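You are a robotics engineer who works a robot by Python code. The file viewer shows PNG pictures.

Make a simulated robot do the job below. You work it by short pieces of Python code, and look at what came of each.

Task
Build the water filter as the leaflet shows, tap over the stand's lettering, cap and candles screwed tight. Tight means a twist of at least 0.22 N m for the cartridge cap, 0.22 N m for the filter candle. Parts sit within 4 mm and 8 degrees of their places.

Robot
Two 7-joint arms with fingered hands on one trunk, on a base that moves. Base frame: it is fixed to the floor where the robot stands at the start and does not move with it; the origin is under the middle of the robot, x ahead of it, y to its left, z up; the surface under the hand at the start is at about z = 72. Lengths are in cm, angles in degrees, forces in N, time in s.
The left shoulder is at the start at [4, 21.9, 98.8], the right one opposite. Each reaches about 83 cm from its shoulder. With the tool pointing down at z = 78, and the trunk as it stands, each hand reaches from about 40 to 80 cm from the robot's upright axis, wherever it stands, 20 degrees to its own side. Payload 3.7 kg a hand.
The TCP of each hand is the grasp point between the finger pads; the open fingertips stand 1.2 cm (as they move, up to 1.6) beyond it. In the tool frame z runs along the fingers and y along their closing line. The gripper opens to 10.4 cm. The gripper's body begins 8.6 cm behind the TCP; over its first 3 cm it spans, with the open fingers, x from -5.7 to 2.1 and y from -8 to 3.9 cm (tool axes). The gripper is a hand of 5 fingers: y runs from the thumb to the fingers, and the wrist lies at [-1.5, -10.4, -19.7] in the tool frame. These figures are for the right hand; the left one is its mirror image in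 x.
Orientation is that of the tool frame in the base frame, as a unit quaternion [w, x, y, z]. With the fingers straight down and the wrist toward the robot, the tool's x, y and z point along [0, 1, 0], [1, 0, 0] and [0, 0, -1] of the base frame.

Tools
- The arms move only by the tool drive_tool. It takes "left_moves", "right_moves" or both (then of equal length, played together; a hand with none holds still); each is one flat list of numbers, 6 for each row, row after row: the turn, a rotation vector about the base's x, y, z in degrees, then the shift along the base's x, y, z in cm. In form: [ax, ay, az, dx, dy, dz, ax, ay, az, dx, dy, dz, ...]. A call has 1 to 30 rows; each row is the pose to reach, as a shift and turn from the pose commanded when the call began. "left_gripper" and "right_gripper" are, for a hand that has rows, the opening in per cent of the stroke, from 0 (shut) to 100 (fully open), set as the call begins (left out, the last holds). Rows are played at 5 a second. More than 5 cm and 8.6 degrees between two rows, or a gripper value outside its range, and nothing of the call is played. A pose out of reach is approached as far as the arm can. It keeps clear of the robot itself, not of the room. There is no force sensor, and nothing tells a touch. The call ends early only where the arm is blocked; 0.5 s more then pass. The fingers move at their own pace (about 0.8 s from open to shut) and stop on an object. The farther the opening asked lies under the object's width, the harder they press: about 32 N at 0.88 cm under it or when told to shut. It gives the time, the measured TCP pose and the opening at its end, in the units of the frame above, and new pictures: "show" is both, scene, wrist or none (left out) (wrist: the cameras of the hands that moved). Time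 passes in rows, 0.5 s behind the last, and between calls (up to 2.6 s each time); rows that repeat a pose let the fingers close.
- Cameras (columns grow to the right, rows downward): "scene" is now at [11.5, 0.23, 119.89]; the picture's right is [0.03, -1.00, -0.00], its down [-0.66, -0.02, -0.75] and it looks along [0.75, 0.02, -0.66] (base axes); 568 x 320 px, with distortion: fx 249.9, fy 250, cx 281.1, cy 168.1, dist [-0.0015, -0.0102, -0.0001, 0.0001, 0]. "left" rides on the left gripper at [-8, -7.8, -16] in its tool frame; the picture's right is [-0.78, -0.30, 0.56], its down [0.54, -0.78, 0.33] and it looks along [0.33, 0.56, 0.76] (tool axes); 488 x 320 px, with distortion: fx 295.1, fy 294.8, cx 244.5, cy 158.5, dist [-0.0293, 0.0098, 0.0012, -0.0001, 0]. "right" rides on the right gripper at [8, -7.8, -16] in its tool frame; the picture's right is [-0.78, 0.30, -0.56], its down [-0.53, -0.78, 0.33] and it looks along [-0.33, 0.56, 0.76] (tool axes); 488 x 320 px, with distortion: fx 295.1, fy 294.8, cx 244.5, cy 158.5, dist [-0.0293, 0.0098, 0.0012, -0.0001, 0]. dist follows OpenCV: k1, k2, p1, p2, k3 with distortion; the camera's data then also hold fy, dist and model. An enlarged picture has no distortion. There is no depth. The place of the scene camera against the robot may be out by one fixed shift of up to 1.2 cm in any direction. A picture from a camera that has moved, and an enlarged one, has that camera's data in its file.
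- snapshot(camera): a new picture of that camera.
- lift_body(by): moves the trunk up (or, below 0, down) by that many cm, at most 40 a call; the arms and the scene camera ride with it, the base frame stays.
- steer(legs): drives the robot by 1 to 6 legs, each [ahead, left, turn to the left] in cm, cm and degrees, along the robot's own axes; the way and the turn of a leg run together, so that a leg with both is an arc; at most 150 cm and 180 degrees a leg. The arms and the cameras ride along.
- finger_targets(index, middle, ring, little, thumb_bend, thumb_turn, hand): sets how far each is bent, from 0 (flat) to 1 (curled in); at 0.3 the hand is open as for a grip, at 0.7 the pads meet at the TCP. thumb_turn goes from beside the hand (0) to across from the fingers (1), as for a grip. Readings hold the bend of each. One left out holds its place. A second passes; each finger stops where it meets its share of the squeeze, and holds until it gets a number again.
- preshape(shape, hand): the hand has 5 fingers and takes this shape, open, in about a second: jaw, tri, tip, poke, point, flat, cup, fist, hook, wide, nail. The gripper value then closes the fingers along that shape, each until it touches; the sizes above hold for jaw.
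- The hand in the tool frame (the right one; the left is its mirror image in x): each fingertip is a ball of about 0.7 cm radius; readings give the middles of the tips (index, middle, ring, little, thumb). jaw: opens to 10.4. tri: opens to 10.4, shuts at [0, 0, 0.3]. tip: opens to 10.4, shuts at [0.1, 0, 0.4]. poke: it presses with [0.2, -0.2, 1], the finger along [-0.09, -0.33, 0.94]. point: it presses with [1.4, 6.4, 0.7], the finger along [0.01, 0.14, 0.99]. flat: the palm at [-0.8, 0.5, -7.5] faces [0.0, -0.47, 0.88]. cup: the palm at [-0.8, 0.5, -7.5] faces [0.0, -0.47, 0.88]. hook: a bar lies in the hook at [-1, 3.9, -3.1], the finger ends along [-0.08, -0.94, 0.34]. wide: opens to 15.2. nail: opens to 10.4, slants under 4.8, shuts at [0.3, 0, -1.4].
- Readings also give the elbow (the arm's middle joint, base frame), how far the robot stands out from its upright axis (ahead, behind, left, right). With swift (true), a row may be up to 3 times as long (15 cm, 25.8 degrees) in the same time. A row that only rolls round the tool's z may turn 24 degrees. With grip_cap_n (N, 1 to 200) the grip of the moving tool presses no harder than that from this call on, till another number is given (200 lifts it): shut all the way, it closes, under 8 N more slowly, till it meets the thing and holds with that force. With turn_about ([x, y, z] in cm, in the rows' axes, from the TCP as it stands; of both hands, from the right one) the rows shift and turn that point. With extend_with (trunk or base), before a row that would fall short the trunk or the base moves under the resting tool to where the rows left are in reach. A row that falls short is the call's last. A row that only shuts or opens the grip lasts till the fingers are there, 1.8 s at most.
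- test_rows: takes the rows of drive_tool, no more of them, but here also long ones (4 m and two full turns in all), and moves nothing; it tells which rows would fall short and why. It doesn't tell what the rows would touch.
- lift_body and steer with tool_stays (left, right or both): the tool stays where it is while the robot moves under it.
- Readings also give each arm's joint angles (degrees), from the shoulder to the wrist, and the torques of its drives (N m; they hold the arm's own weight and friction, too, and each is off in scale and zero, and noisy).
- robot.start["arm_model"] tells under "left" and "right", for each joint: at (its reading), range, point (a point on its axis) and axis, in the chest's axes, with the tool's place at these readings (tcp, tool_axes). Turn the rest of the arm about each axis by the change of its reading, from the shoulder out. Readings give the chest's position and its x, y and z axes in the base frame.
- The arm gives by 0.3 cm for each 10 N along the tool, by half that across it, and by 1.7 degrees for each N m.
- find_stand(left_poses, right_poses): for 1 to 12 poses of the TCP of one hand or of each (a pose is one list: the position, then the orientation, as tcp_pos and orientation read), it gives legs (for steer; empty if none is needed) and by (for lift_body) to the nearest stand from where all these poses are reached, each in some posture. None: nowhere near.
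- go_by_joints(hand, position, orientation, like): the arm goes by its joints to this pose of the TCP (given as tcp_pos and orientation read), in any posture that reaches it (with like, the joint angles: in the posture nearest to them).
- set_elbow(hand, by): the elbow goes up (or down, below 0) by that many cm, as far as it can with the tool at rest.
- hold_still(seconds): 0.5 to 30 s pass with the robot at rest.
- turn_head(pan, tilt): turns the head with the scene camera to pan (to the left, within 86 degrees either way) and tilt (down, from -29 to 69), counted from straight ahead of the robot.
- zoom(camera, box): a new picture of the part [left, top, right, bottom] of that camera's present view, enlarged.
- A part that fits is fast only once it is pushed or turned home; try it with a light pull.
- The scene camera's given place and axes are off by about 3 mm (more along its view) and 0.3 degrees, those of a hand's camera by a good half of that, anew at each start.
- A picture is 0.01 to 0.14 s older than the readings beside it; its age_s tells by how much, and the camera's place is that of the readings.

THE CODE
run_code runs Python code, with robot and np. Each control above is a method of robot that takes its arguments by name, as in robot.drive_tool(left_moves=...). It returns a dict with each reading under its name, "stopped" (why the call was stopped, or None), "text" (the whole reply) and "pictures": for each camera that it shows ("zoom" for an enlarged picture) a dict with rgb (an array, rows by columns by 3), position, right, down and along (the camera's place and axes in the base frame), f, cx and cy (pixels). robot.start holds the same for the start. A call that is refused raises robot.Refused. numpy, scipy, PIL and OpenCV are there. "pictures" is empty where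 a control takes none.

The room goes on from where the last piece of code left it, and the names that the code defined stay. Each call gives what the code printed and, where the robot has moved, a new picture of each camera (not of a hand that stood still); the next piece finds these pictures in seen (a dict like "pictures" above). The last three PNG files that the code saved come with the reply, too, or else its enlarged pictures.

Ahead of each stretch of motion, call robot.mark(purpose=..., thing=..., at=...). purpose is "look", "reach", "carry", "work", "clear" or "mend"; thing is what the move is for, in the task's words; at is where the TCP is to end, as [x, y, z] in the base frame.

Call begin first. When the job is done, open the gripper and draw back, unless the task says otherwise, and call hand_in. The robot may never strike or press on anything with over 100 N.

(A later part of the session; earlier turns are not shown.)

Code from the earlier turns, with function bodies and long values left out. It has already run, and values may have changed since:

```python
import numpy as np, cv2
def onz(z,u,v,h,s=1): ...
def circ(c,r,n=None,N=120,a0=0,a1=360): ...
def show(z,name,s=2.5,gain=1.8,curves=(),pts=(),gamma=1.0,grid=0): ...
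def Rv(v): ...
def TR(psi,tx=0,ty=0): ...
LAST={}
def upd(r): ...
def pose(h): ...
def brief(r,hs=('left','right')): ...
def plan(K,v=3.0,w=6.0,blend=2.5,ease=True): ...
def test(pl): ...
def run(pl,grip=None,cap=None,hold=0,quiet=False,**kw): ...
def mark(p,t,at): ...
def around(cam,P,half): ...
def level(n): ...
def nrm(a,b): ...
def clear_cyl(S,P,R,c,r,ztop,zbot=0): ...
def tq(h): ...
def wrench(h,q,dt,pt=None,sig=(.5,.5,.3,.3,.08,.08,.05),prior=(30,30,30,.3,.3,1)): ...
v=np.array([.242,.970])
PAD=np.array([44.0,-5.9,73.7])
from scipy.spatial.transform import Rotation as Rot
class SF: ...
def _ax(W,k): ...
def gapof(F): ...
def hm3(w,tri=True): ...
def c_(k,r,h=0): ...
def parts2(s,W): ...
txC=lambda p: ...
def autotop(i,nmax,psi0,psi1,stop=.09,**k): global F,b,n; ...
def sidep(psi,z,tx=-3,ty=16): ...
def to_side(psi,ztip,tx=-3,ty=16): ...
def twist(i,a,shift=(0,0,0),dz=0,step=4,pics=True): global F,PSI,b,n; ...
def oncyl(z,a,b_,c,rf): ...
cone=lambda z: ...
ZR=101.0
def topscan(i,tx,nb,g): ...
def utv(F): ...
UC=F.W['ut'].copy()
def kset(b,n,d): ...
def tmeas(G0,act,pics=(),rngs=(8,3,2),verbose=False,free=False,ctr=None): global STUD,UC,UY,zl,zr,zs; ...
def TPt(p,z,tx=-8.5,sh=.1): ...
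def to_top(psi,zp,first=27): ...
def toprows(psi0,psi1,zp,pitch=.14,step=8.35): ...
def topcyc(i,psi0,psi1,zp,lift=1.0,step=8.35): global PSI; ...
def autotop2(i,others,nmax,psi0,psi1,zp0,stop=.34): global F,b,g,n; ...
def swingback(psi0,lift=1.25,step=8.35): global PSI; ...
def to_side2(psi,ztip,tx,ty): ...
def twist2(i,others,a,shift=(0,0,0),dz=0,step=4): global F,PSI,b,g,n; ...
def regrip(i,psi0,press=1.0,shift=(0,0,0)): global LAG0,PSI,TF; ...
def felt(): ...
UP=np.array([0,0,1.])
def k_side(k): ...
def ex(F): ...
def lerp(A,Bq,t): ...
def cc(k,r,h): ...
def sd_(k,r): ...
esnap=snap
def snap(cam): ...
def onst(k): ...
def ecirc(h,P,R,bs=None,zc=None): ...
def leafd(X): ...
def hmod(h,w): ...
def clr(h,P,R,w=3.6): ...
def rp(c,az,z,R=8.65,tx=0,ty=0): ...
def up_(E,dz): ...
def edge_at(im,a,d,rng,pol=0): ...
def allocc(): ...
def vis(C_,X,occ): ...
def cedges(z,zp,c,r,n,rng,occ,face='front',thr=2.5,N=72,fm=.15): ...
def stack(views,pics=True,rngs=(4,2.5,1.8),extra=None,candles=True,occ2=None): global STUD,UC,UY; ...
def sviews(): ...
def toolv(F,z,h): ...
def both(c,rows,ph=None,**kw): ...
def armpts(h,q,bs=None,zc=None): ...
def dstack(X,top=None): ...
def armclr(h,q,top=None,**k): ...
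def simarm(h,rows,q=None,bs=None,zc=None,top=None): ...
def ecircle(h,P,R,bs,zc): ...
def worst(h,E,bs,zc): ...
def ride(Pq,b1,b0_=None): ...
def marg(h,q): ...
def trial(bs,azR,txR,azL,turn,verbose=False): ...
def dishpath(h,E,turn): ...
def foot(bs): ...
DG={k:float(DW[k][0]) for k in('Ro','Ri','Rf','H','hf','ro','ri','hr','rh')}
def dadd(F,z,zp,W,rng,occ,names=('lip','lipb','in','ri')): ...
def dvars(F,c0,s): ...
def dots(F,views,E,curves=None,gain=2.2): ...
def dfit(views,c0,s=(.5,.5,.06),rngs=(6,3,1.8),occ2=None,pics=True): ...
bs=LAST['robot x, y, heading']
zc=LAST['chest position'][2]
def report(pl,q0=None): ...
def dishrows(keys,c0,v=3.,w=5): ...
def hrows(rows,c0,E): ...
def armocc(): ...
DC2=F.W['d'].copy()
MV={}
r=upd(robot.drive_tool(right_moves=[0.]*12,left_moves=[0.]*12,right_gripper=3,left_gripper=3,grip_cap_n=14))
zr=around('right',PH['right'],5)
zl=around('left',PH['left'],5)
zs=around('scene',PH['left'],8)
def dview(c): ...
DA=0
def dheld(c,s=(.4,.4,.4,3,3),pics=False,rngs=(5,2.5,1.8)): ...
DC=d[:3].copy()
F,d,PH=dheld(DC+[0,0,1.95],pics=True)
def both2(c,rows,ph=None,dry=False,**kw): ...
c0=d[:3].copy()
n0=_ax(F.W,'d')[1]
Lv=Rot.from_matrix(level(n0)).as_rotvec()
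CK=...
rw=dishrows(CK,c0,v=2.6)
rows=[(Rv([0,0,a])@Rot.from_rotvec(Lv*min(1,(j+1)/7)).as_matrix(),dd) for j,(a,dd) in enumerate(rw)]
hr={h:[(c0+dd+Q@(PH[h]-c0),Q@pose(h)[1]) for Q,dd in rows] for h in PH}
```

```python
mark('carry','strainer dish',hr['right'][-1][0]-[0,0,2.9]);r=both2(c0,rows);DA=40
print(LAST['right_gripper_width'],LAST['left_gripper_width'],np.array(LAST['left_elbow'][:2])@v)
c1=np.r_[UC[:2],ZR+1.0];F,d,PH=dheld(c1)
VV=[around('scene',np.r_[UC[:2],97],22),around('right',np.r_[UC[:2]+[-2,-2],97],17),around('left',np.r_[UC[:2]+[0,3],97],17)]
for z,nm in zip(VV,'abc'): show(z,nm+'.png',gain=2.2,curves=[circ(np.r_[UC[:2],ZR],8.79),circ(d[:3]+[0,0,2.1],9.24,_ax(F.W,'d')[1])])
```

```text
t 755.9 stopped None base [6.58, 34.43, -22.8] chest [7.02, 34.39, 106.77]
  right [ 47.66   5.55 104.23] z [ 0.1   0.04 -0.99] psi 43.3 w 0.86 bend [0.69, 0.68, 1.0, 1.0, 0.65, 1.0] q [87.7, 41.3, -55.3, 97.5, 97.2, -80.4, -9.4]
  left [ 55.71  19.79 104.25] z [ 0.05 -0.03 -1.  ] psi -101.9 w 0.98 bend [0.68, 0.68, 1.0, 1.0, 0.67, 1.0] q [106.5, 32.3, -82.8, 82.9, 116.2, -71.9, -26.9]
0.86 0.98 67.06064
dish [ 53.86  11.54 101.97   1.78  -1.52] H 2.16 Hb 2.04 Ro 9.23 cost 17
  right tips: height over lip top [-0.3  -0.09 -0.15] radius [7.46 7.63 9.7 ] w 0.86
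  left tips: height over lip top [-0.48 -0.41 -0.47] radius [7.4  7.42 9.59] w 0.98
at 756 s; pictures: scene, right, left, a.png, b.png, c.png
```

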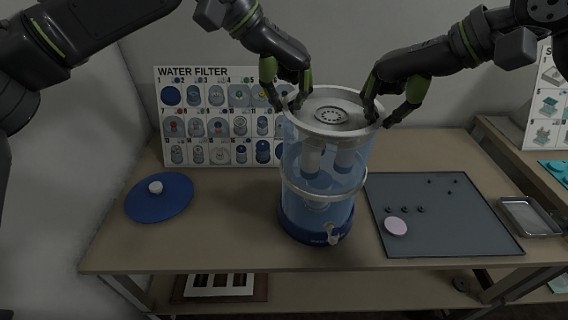

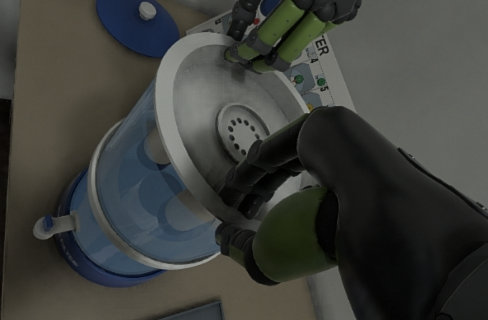

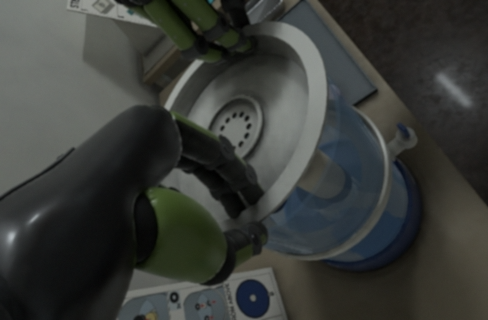

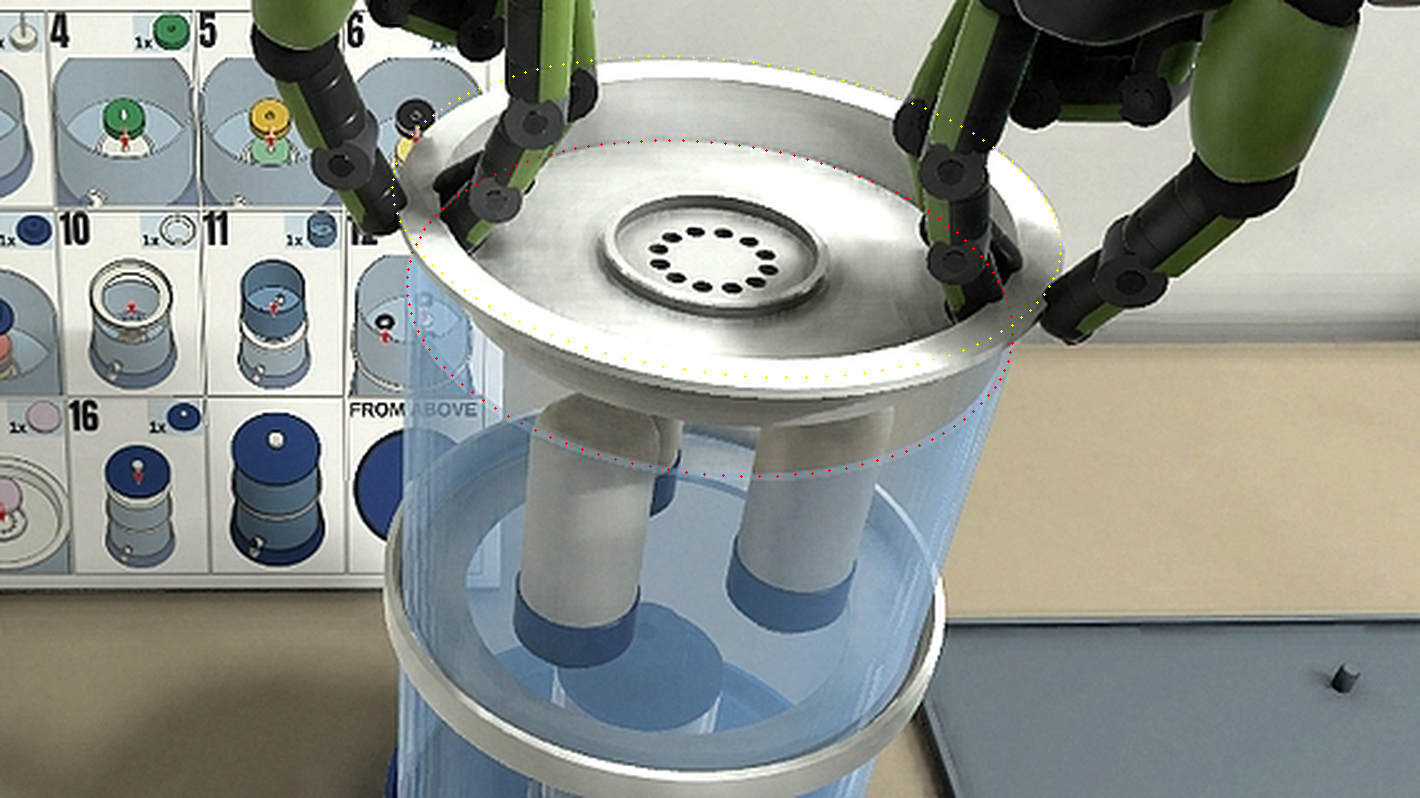

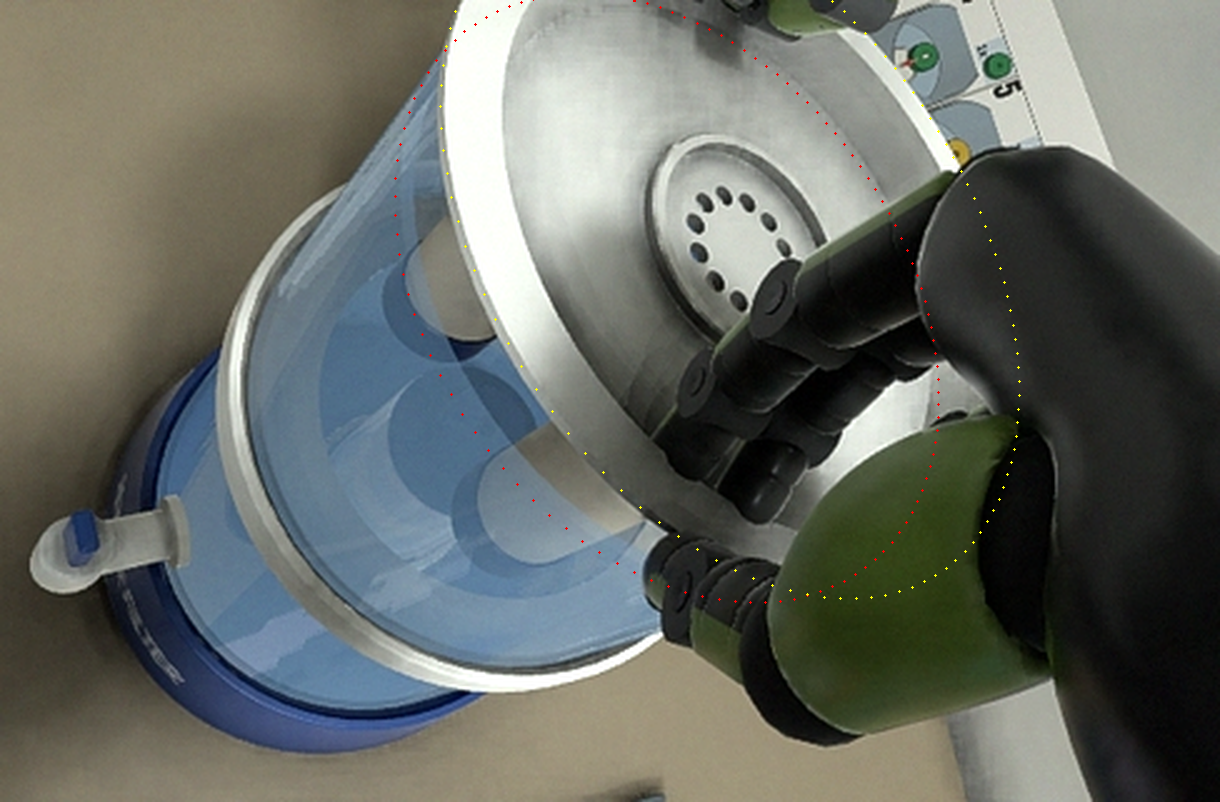

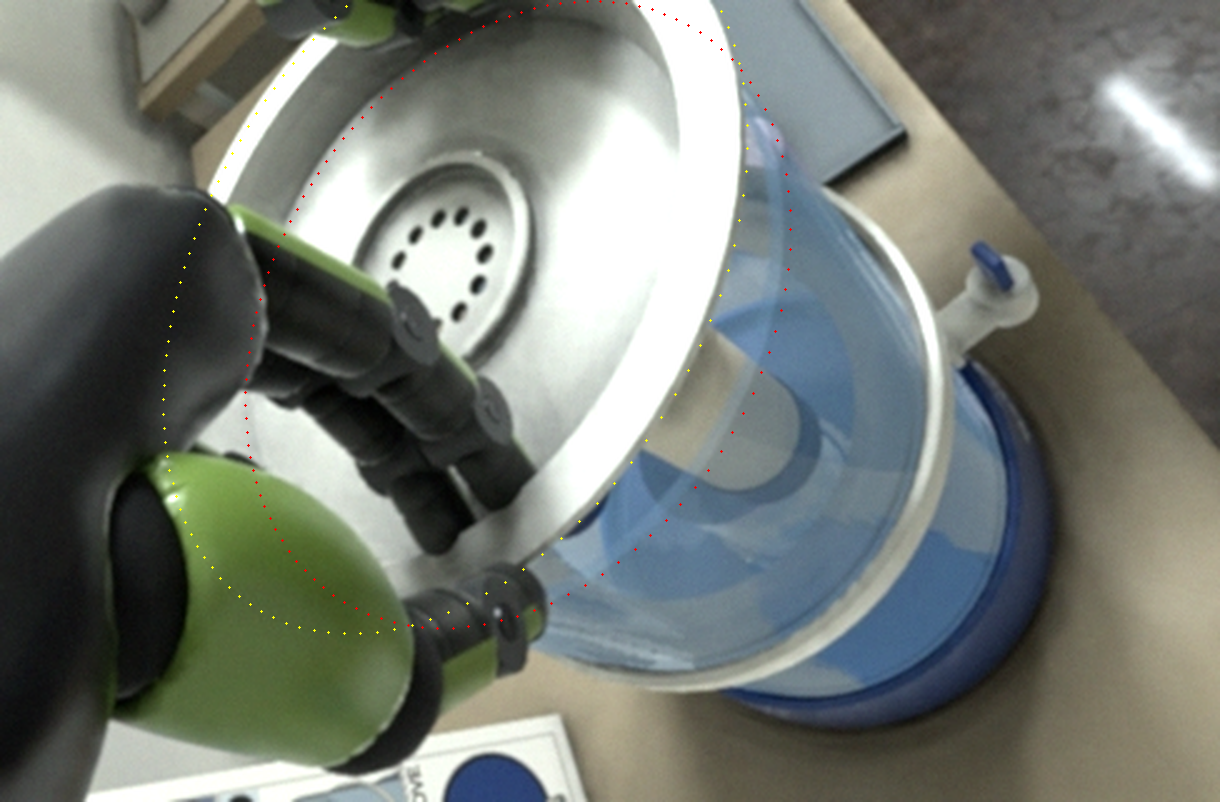

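```python
def dishocc(d):
    n_=nrm(*d[3:5]) if len(d)>3 else UP
    return np.vstack([np.c_[circ(d[:3]+n_*h,r,n_,N=N),np.full(N,s)] for r,h,s,N in((8.3,1.6,1.,40),(6.5,1.1,1.3,24),(4.2,1.1,1.6,14),(1.6,1.1,1.8,6))])
def dextra(d0,s,names=('lip','lipb','in','ri')):
    def f(F,z,zp,W,rng,occ):
        if 'd' not in F.S: dvars(F,d0,s)
        W_=W if 'd' in W else {'d':np.array(d0,float),'Hb':np.array([DG['H']-.17]),**{k:np.array([x]) for k,x in DG.items()}}
        return dadd(F,z,zp,W_,rng,allocc(),names)
    return f
VV=[around('scene',np.r_[UC[:2]-[1,0],91],36),around('right',np.r_[UC[:2]+[-2,-1],97],22),around('left',np.r_[UC[:2]+[0,2],97],22)]
F=stack(VV,candles=False,extra=dextra(d,(.4,.4,.4,3,3)),occ2=dishocc(d));W=F.W;d=W['d'].copy();print(d,'ring',W['rg'])
PH={h:toolv(F,z,h)[0] for h,z in(('right',VV[1]),('left',VV[2]))};n0=_ax(W,'d')[1]
tgt=W['rg']+[.09,0,0];print('lip centre - tank axis',d[:3]+n0*2-tgt,'rim z',W['rg'][2]+.39+12.03)
```

```text
stand [53.79 11.77 72.11] ring-stand [ 0.07 -0.18 16.4 ] upper-stand [ 0.05 -0.21 16.81] upper-ring z 0.41 yaw 117.9 cost 50
[ 53.84  11.49 101.83   1.44  -1.55] ring [53.86 11.59 88.51]
lip centre - tank axis [-0.06 -0.15 15.32] rim z 100.93382594232807
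at 756 s; pictures: a.png, b.png, c.png
```

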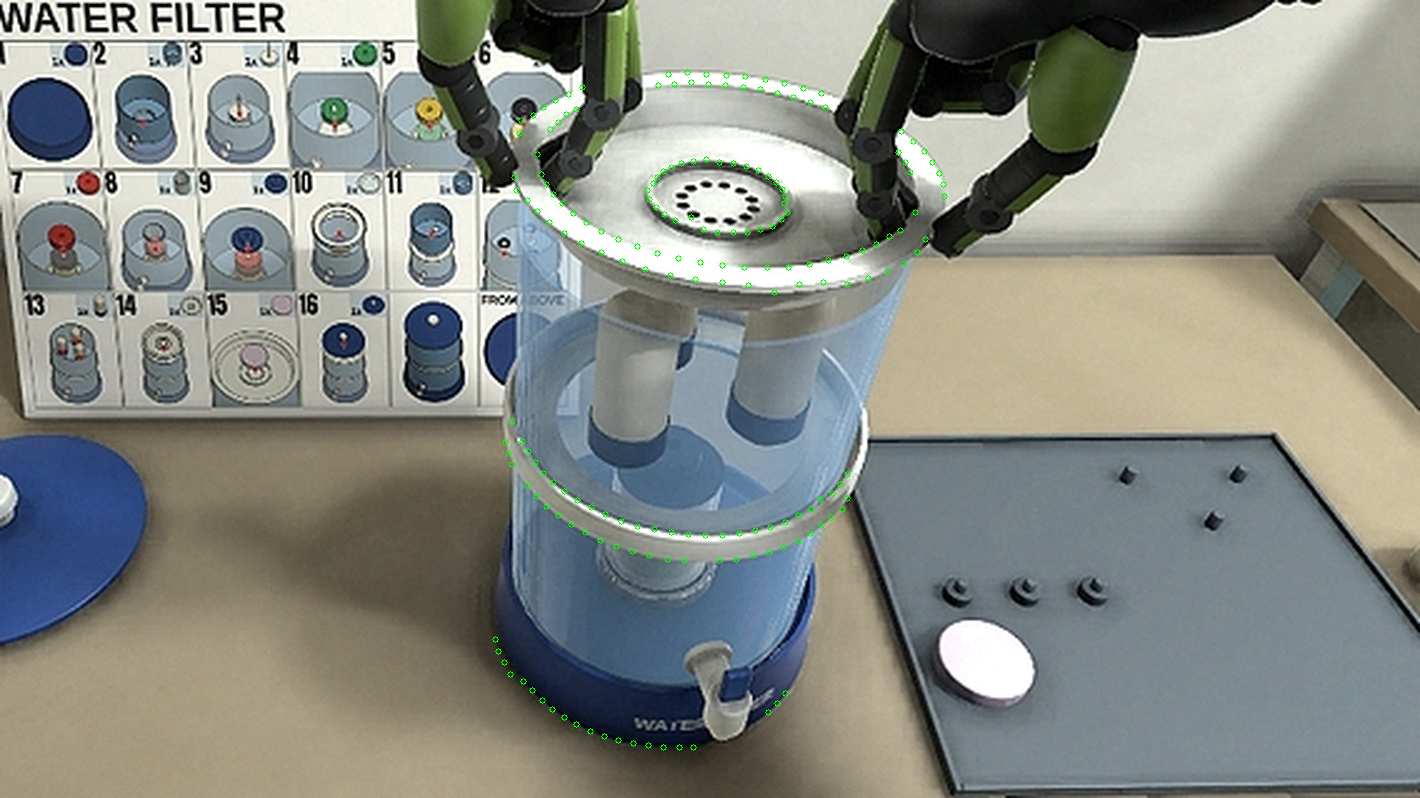

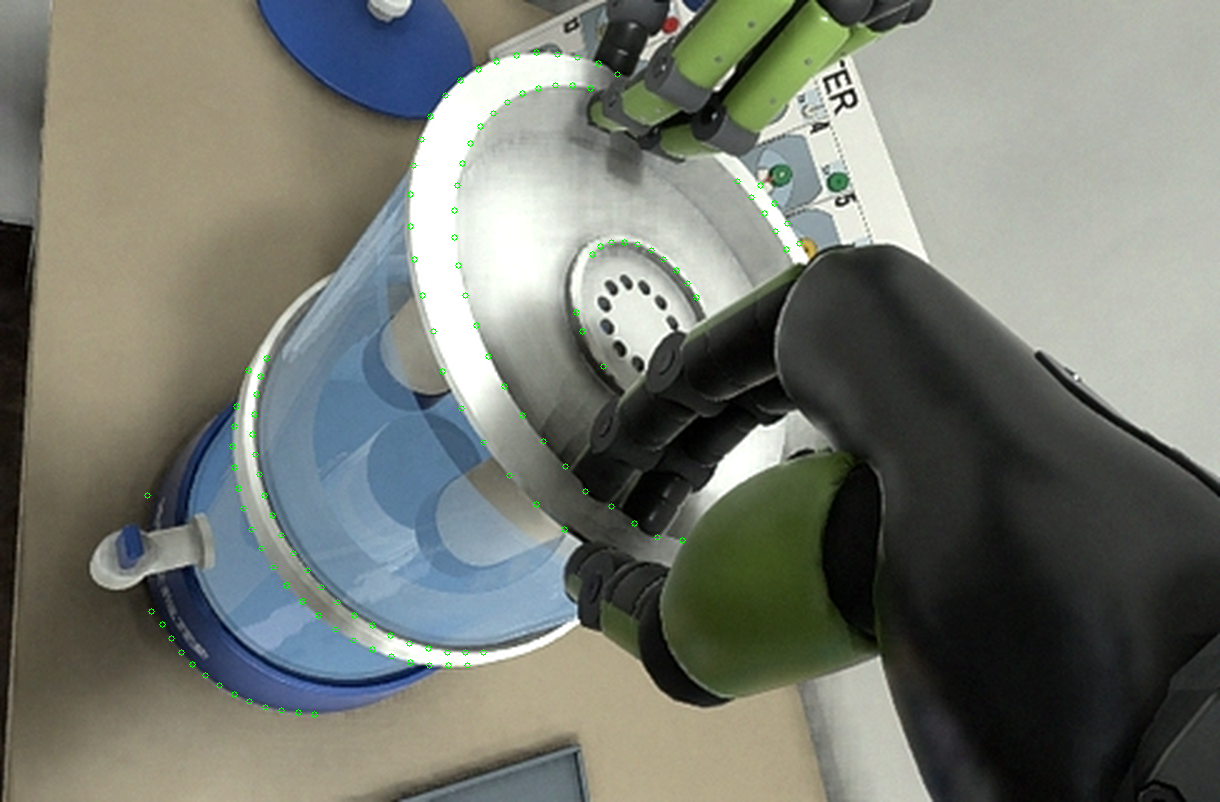

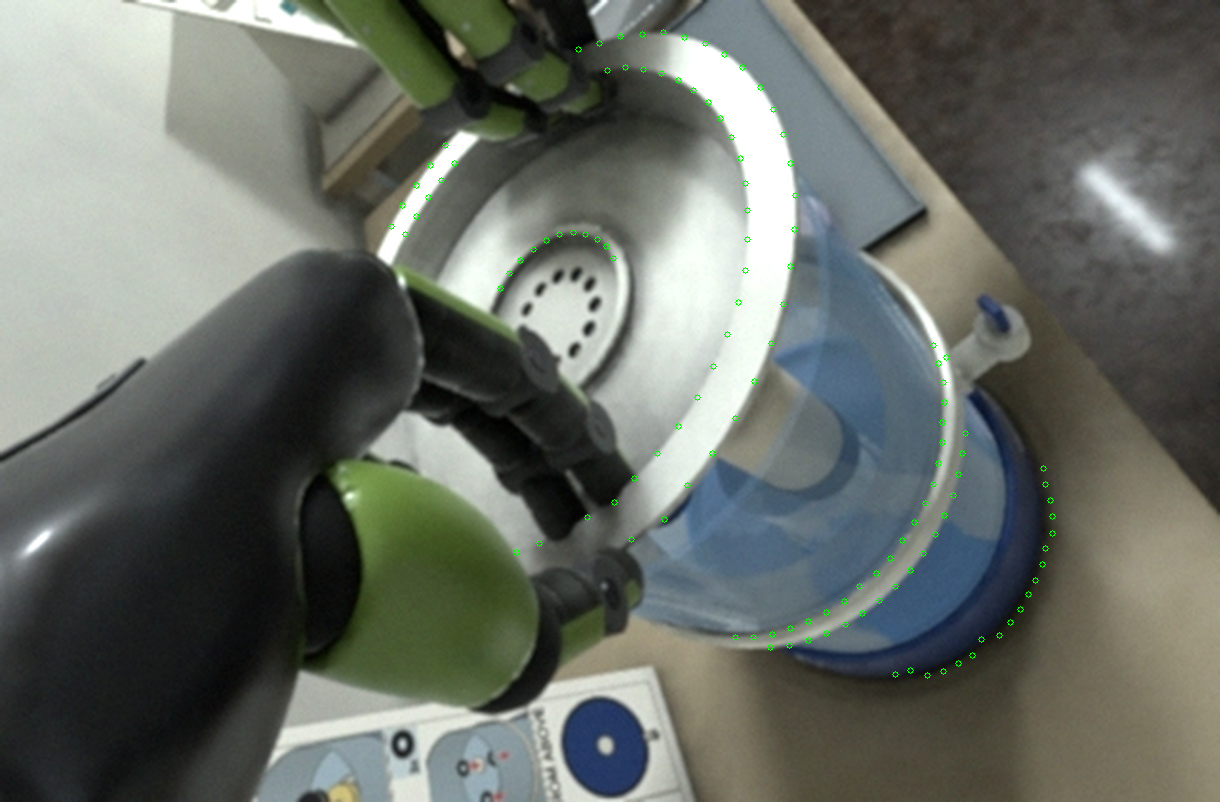

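```python
c0=d[:3]+n0*2;Lq=Rot.from_matrix(level(n0)).as_rotvec();h_=c0[2]-100.95;dx=np.array([.02,.13,0]);print(h_)
rows=[(Rot.from_rotvec(Lq*f).as_matrix(),dx*f-[0,0,z]) for f,z in((.4,.25),(.9,.9),(1,1.6),(1,2.2),(1,h_-.25),(1,h_-.05),(1,h_+.1))]
TL0=np.array(tq('left'));TR0=np.array(tq('right'))
mark('carry','strainer dish',PH['right']-[0,0,h_]);both2(c0,rows)
for h,T_ in(('right',TR0),('left',TL0)): print(h,np.round(wrench(h,LAST[h+'_joint angles'],np.array(tq(h))-T_,pt=(0,0,.37))[0],1),LAST[h+'_gripper_width'])
d=np.r_[53.9,11.57,98.96,0,0]
VV=[around('scene',np.r_[UC[:2]-[1,0],90],36),around('right',np.r_[UC[:2]+[-2,-1],95],22),around('left',np.r_[UC[:2]+[0,2],95],22)]
F=stack(VV,candles=False,extra=dextra(d,(.4,.4,.4,3,3)),occ2=dishocc(d));W=F.W;d=W['d'].copy();print(d,'ring',W['rg'],'lip underside over ring bottom %.2f (rim: 12.42)'%(d[2]+W['Hb'][0]-W['rg'][2]))
show(around('scene',np.r_[UC[:2]-[2,0],100],14),'a.png',gain=2)
```

```text
2.881078105697952
t 757.6 stopped None base [6.58, 34.43, -22.8] chest [6.93, 34.55, 106.73]
  right [ 47.58   5.87 101.4 ] z [ 0.14  0.01 -0.99] psi 43.5 w 0.88 bend [0.69, 0.69, 1.0, 1.0, 0.65, 1.0] q [85.1, 43.5, -57.6, 102.0, 94.2, -75.9, -9.4]
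  left [ 55.62  19.95 101.43] z [ 0.08 -0.05 -1.  ] psi -102.2 w 1.05 bend [0.68, 0.68, 1.0, 1.0, 0.66, 1.0] q [103.2, 35.0, -83.2, 87.9, 113.0, -67.2, -26.9]
right [ 1.8 -1.5 -4.5  0.2  0.2  0.3] 0.88
left [-1.4 -1.9 -3.3  0.6 -0.1  0.1] 1.05
stand [53.73 11.78 72.11] ring-stand [ 0.05 -0.19 16.39] upper-stand [ 0.11 -0.22 16.81] upper-ring z 0.42 yaw 117.9 cost 49
[53.75 11.67 99.12 -0.13 -0.3 ] ring [53.78 11.59 88.5 ] lip underside over ring bottom 12.72 (rim: 12.42)
at 758 s; pictures: scene, right, left, b.png, c.png, a.png
```

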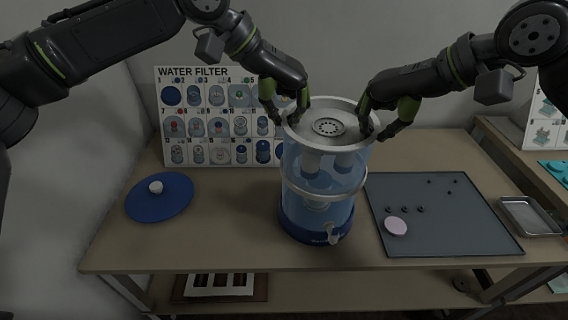

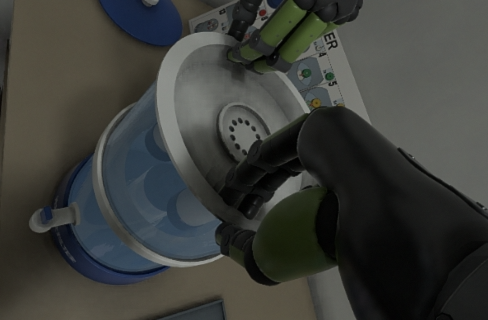

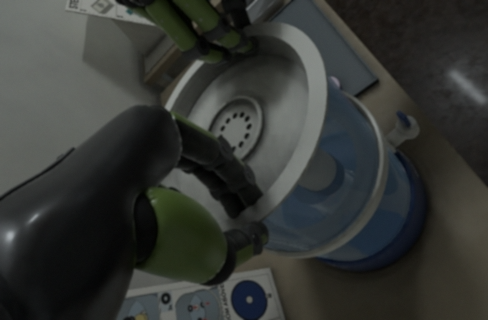

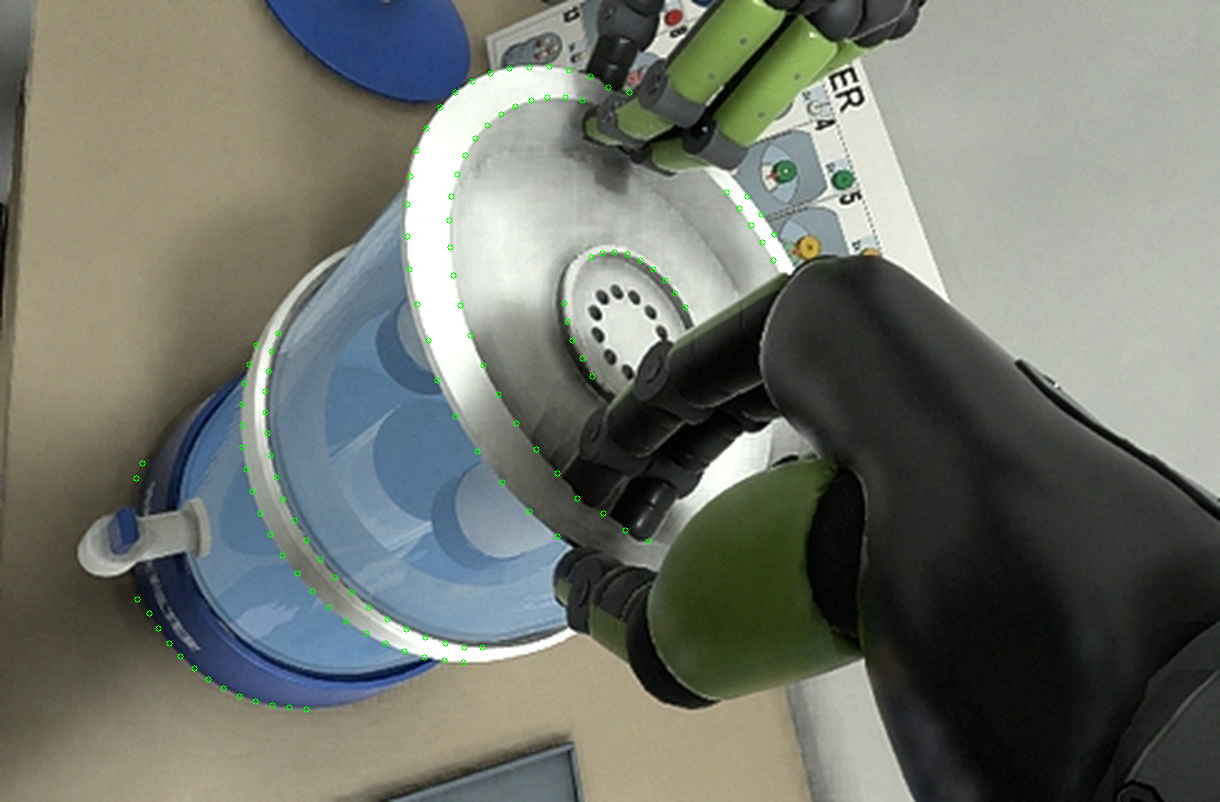

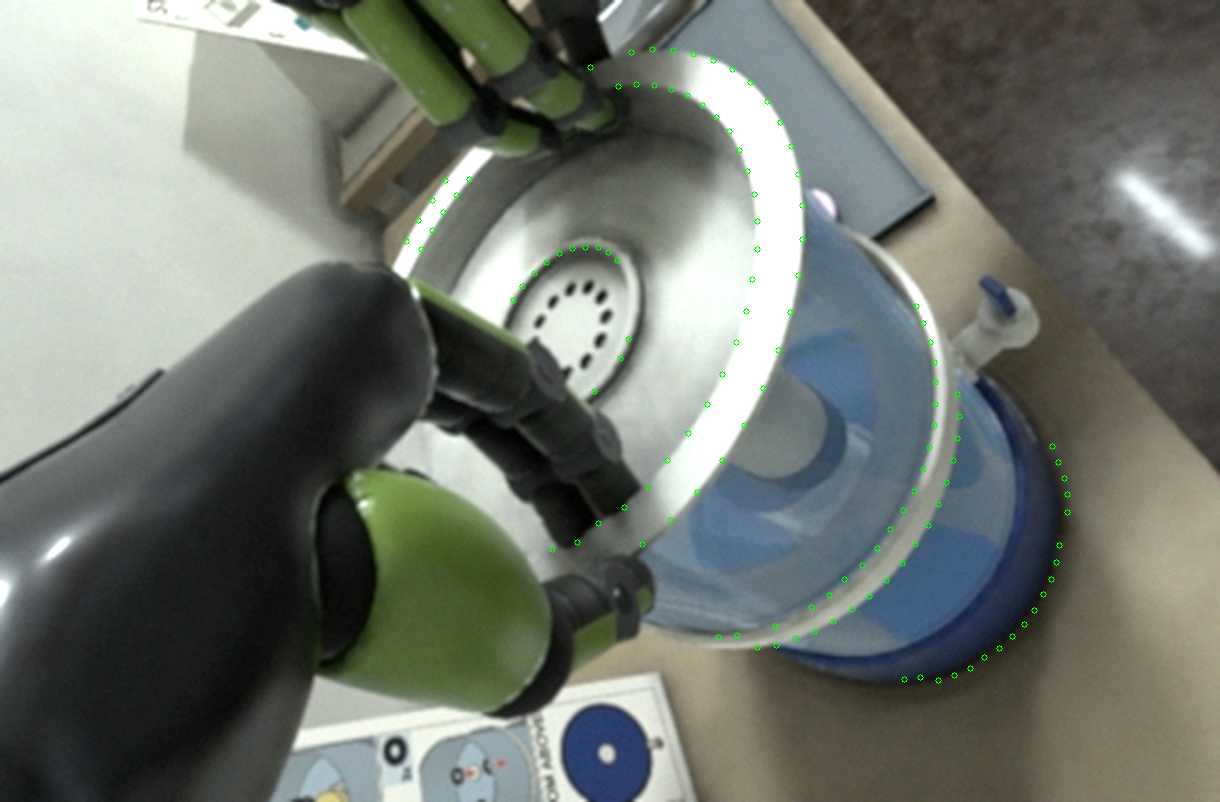

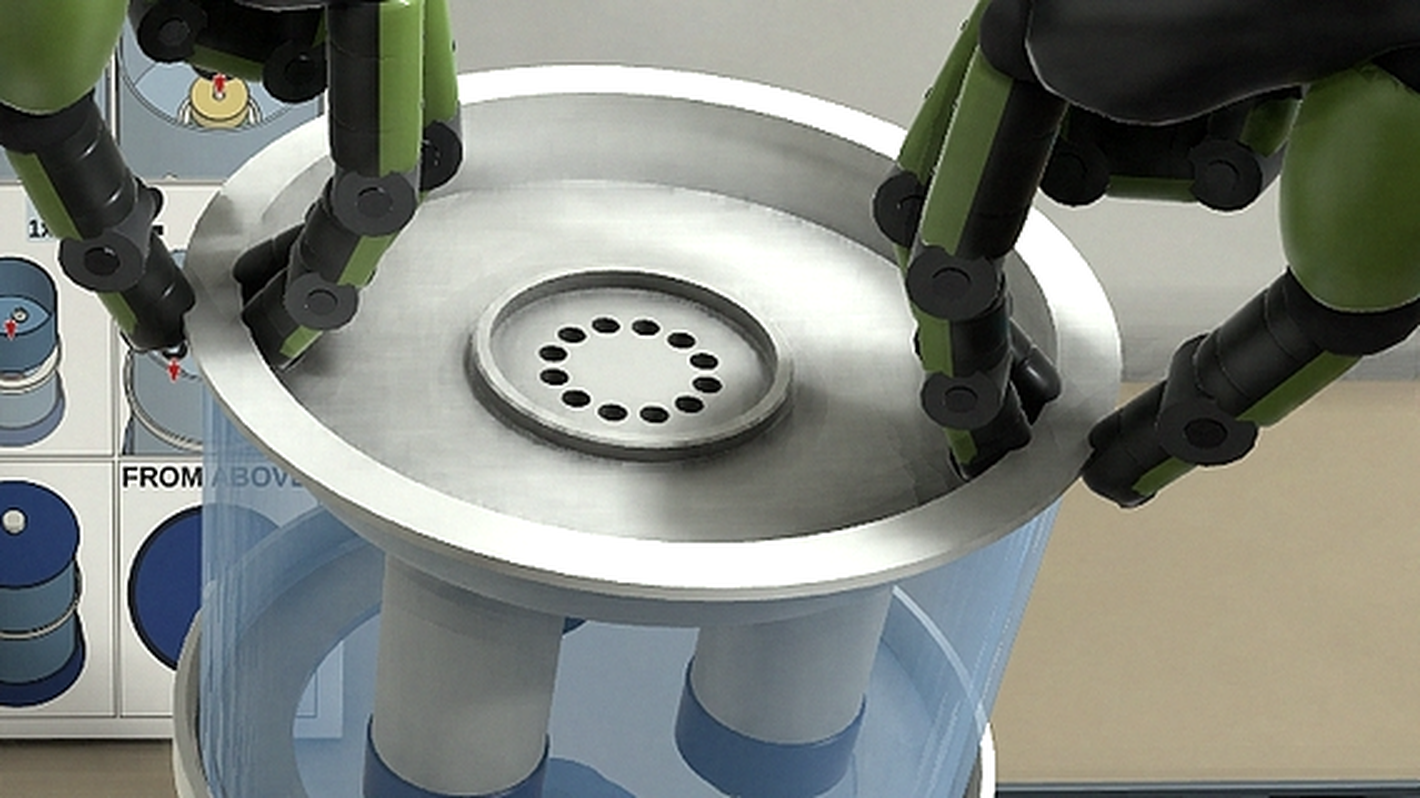

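```python
zp_s=around('scene',np.array([45,-6,73]),9);show(zp_s,'a.png',gain=2.2,curves=[circ(PAD,2.75)])
```

```text
at 758 s; pictures: a.png
```

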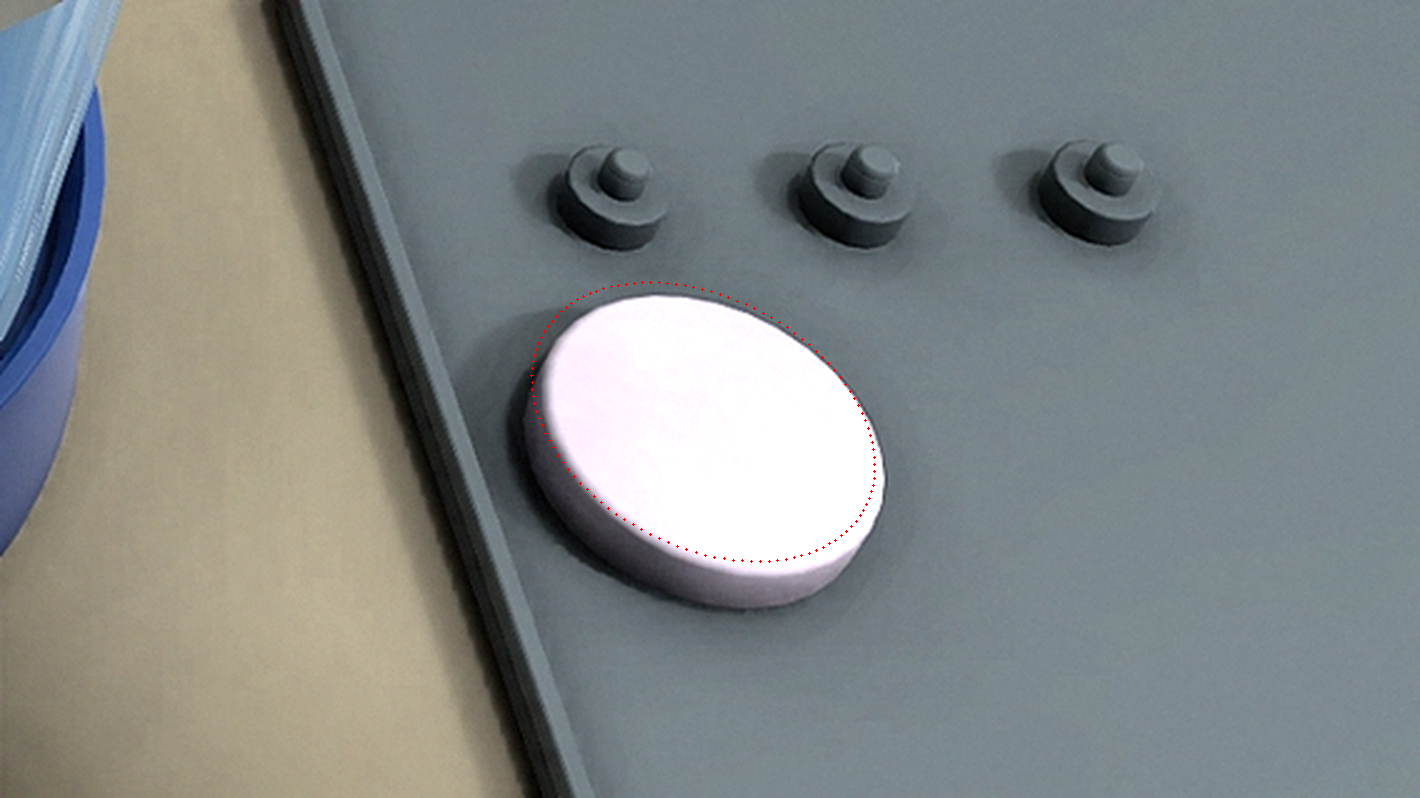

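```python
F=SF();F.var('p',[44,-5.9,72.6],[.6,.6,.03]);F.var('pr',2.75,.1);F.var('ph',1.0,.15)
F.add(zp_s,'ci',esnap(zp_s,[(545,360),(590,312),(660,295),(740,307),(810,347),(860,405),(884,470)],2),cc('p','pr','ph'),name='top')
F.add(zp_s,'ci',esnap(zp_s,[(526,440),(550,505),(610,563),(680,597),(750,608),(810,595),(850,565)],2),cc('p','pr',0.05),name='bot')
W=F.solve();PC=W['p'].copy()
pegs=np.array([onz(zp_s,x,y,73.3,2.5) for x,y in((617,185),(862,183),(1104,180))]);rim=np.array([onz(zp_s,x,y,73.3,2.5) for x,y in((318,0),(592,797))]);print(pegs-PC,rim)
e_=(rim[1]-rim[0]);e_/=np.linalg.norm(e_);nr=np.array([e_[1],-e_[0],0]);print('rim distance',(PC-rim[0])@nr)
for ps in range(-60,181,15):
    R_=TR(ps,0,0);T=PC+np.array([[.88,4.2,0],[-.88,4.2,0],[0,-4.2,0]])@R_.T
    print(ps,'pegs %.1f rim %.1f'%(np.linalg.norm(T[:,None,:2]-pegs[None,:,:2],axis=2).min()-.85-.85,(np.abs((PC-rim[0])@nr)-((PC-T)@nr*np.sign((PC-rim[0])@nr))).min()-.85),clr('right',np.r_[PC[:2],74.],R_,w=7)['stack'],worst('right',(np.r_[PC[:2],74.],R_),bs,zc))
```

```text
cost 1.4 n 14
  p [43.79 -5.93 72.6 ] +- [0.18 0.2  0.03]
  pr [2.75] +- [0.02]
  ph [1.05] +- [0.06]
  worst [(0.5, 'scene', 'top'), (0.4, 'scene', 'bot')]
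[[  5.12  -1.57   0.7 ]
 [  4.04  -5.86   0.7 ]
 [  3.   -10.12   0.7 ]] [[54.13 -4.45 73.3 ]
 [38.5  -0.53 73.3 ]]
rim distance -3.9502777797051984
-60 pegs 1.1 rim 0.1 -3.0 (np.float64(9.655351233396065), np.float64(0.4866206532382812))
-45 pegs 0.0 rim 0.9 -0.9 (np.float64(12.298904018154264), np.float64(-0.5033616079456923))
-30 pegs -0.6 rim 1.9 1.7 (np.float64(14.724841625376957), np.float64(-1.343829740589655))
-15 pegs -0.4 rim 2.3 4.6 (np.float64(16.84964125469534), np.float64(-2.061333704388103))
0 pegs -0.6 rim 1.2 6.5 (np.float64(18.61199523673587), np.float64(-2.70077094670372))
15 pegs 0.3 rim 0.3 5.4 (np.float64(19.966488547643614), np.float64(-3.263202582801911))
30 pegs 1.4 rim -0.5 4.5 (np.float64(20.88061322403646), np.float64(-3.6880918369801567))
45 pegs 2.5 rim -1.0 3.6 (np.float64(21.33335346216164), np.float64(-3.8804920280158735))
60 pegs 3.6 rim -1.2 2.9 (np.float64(21.314536049451185), np.float64(-3.749215042522133))
75 pegs 3.7 rim -1.1 2.9 (np.float64(20.824580942029787), np.float64(-3.2350954473167057))
90 pegs 2.7 rim -1.2 3.4 (np.float64(19.87451078019011), np.float64(-2.3276554787420243))
105 pegs 1.8 rim -1.0 4.5 (np.float64(18.30987444700383), np.float64(-1.0753466114789496))
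120 pegs 1.3 rim -0.5 4.7 (np.float64(16.304248516445494), np.float64(0.40718417523446554))
135 pegs 0.9 rim 0.2 4.7 (np.float64(13.99210147452078), np.float64(1.9408170342817281))
150 pegs -0.1 rim 1.1 5.0 (np.float64(11.552862316167047), np.float64(3.316880046991978))
165 pegs -0.5 rim 2.2 3.2 (np.float64(9.086248441179755), np.float64(4.377504067847051))
180 pegs 0.1 rim 2.1 0.5 (np.float64(6.552296339996834), np.float64(5.069276728236519))
at 758 s; pictures: none, as the robot has not moved
```

```python
def camview(h,P_,R_,X):
    sg=1 if h=='right' else -1;Xt=(np.array(X)-P_)@R_-np.array([8*sg,-7.8,-16]);rt=np.array([-.78,.30*sg,-.56*sg]);dn=np.array([-.53*sg,-.78,.33]);al=np.array([-.33*sg,.56,.76])
    return np.round([244+295*(Xt@rt)/(Xt@al),158+295*(Xt@dn)/(Xt@al),np.linalg.norm(Xt)])
cd=np.r_[UC[:2],99.8]
for p,ps,tx in(((62,26,103),-112,-10),((63,28,102),-115,-15),((64,27,103),-115,-12),((62,30,103),-110,-18)):
    E=(np.array(p,float),TR(ps,tx,0));print(p,ps,tx,camview('left',*E,cd),E[0]+E[1]@[-8,-7.8,-16],worst('left',E,bs,zc),clr('left',*E,w=4.6))
P,R=pose('right');Pl,Rl=pose('left');HP=(np.r_[PC[:2],76.2],TR(17,0,0));HL=(np.array([64,27,103.]),TR(-115,-12,0))
KR=[(P+[0,0,.3],R),(P+[0,0,3],R),(np.array([44.5,-3,104.5]),TR(32,-4,0)),(np.array([42.5,-7.5,95.]),TR(20,0,0)),(HP[0]+[-.3,-.4,7],HP[1]),HP]
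pr=plan({'right':KR},v=3.6,w=6,blend=2.5)['right'];pll=plan({'left':[(Pl+[0,0,.3],Rl),(Pl+[0,0,3],Rl),(HL[0]+[-3,-2.5,1.6],lerp((Pl,Rl),HL,.6)[1]),HL]},v=2.2,w=5,blend=1.5)['left']
pl={'right':[(P,R)]*2+pr,'left':[(Pl,Rl)]*2+pll+[pll[-1]]*(len(pr)-len(pll))};print(len(pr),len(pll),test(pl)[:30]);report(pl)
Sr=hm3(6.3);print([round(float(clear_cyl(Sr,p,q,UC,9.3,101.3)),1) for p,q in pl['right']])
```

```text
(62, 26, 103) -112 -10 [251.  84.  33.] [ 58.5  38.7 117.4] (np.float64(26.254837055351608), np.float64(69.26440952038074)) {'leaf': 24.3, 'stack': 3.8, 'knob': 32.9, 'lid': 31.4}
(63, 28, 102) -115 -15 [245.  82.  35.] [ 60.68  41.96 115.44] (np.float64(28.06598480290791), np.float64(70.28843701782975)) {'leaf': 23.3, 'stack': 5.4, 'knob': 30.6, 'lid': 29.4}
(64, 27, 103) -115 -12 [255.  77.  34.] [ 61.38  40.31 117.03] (np.float64(27.306722570890056), np.float64(67.95733437965731)) {'leaf': 22.8, 'stack': 5.5, 'knob': 31.9, 'lid': 30.7}
(62, 30, 103) -110 -18 [254.  89.  37.] [ 58.71  44.35 115.81] (np.float64(30.529813765313495), np.float64(73.91715012223646)) {'leaf': 25.1, 'stack': 7.2, 'knob': 30.3, 'lid': 29.5}
14 8 every row is in reach
left fin
right arm-stack [17, 17, 18, 19, 21, 23, 23, 23, 22, 21, 19, 18, 18, 18, 17, 17] worst 19.9 | v  worst -0.5 | marg [39, 39, 38, 37, 34, 33, 33, 35, 39, 39, 38, 37, 38, 39, 40, 41] err 0.01
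   hand-stack [-1, -1, 0, 1, 2, 3, 5, 6, 7, 8, 8, 7, 7, 7, 6, 6] {'leaf': 28.7, 'stack': 6.3, 'knob': 57.7, 'lid': 50.5}
left arm-stack [17, 17, 18, 19, 20, 21, 23, 24, 24, 25, 25, 25, 25, 25, 25, 25] worst 19.7 | v [68, 68, 68, 68, 68, 69, 69, 68, 68, 68, 68, 68, 68, 68, 68, 68] worst 69.0 | marg [47, 47, 46, 44, 42, 39, 35, 31, 27, 26, 26, 26, 26, 26, 26, 26] err 0.01
   hand-stack [-1, -1, 0, 2, 2, 3, 3, 4, 5, 6, 6, 6, 6, 6, 6, 6] {'leaf': 22.8, 'stack': 5.8, 'knob': 32.4, 'lid': 31.0}
[-0.7, -0.7, 0.0, 1.2, 2.2, 2.5, 3.9, 5.3, 6.5, 7.3, 7.3, 6.9, 6.6, 6.3, 6.1, 6.1]
at 758 s; pictures: scene
```

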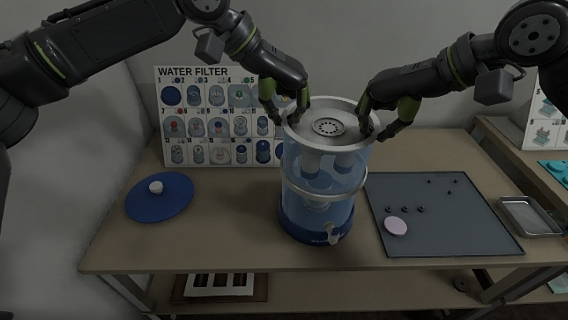

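```python
mark('reach','pad',np.r_[PC[:2],74.0]);r=run(pl,grip={'right':62,'left':46})
print(np.array(LAST['left_elbow'][:2])@v,LAST['right_fingertips'])
zr=around('right',PC+[0,0,1],7);zs=around('scene',PC+[0,0,2],9);zl=around('left',cd,11)
show(zr,'a.png',gain=2.4,curves=[circ(PC+[0,0,1.05],2.75)]);show(zs,'b.png',gain=2.2,curves=[circ(PC+[0,0,1.05],2.75)]);show(zl,'c.png',gain=2)
```

```text
t 762.2 stopped None base [6.58, 34.43, -22.8] chest [6.93, 34.31, 106.55]
  right [43.73 -6.05 75.8 ] z [-0.    0.01 -1.  ] psi 17.2 w 6.32 bend [0.45, 0.45, 0.95, 0.96, 0.46, 0.99] q [57.6, 59.8, -68.3, 102.7, 73.5, -49.9, 0.2]
  left [ 64.01  26.98 102.44] z [-0.1  -0.18 -0.98] psi -114.9 w 4.74 bend [0.52, 0.51, 0.95, 0.96, 0.5, 1.0] q [97.2, 34.0, -75.3, 56.0, 129.6, -88.9, -62.6]
67.9476 [[0.87, 3.96, 0.4], [-0.76, 3.81, 0.37], [-2.52, -0.71, -5.5], [-3.59, -0.77, -6.15], [-0.05, -4.02, 0.34]]
at 762 s; pictures: scene, right, left, a.png, b.png, c.png
```

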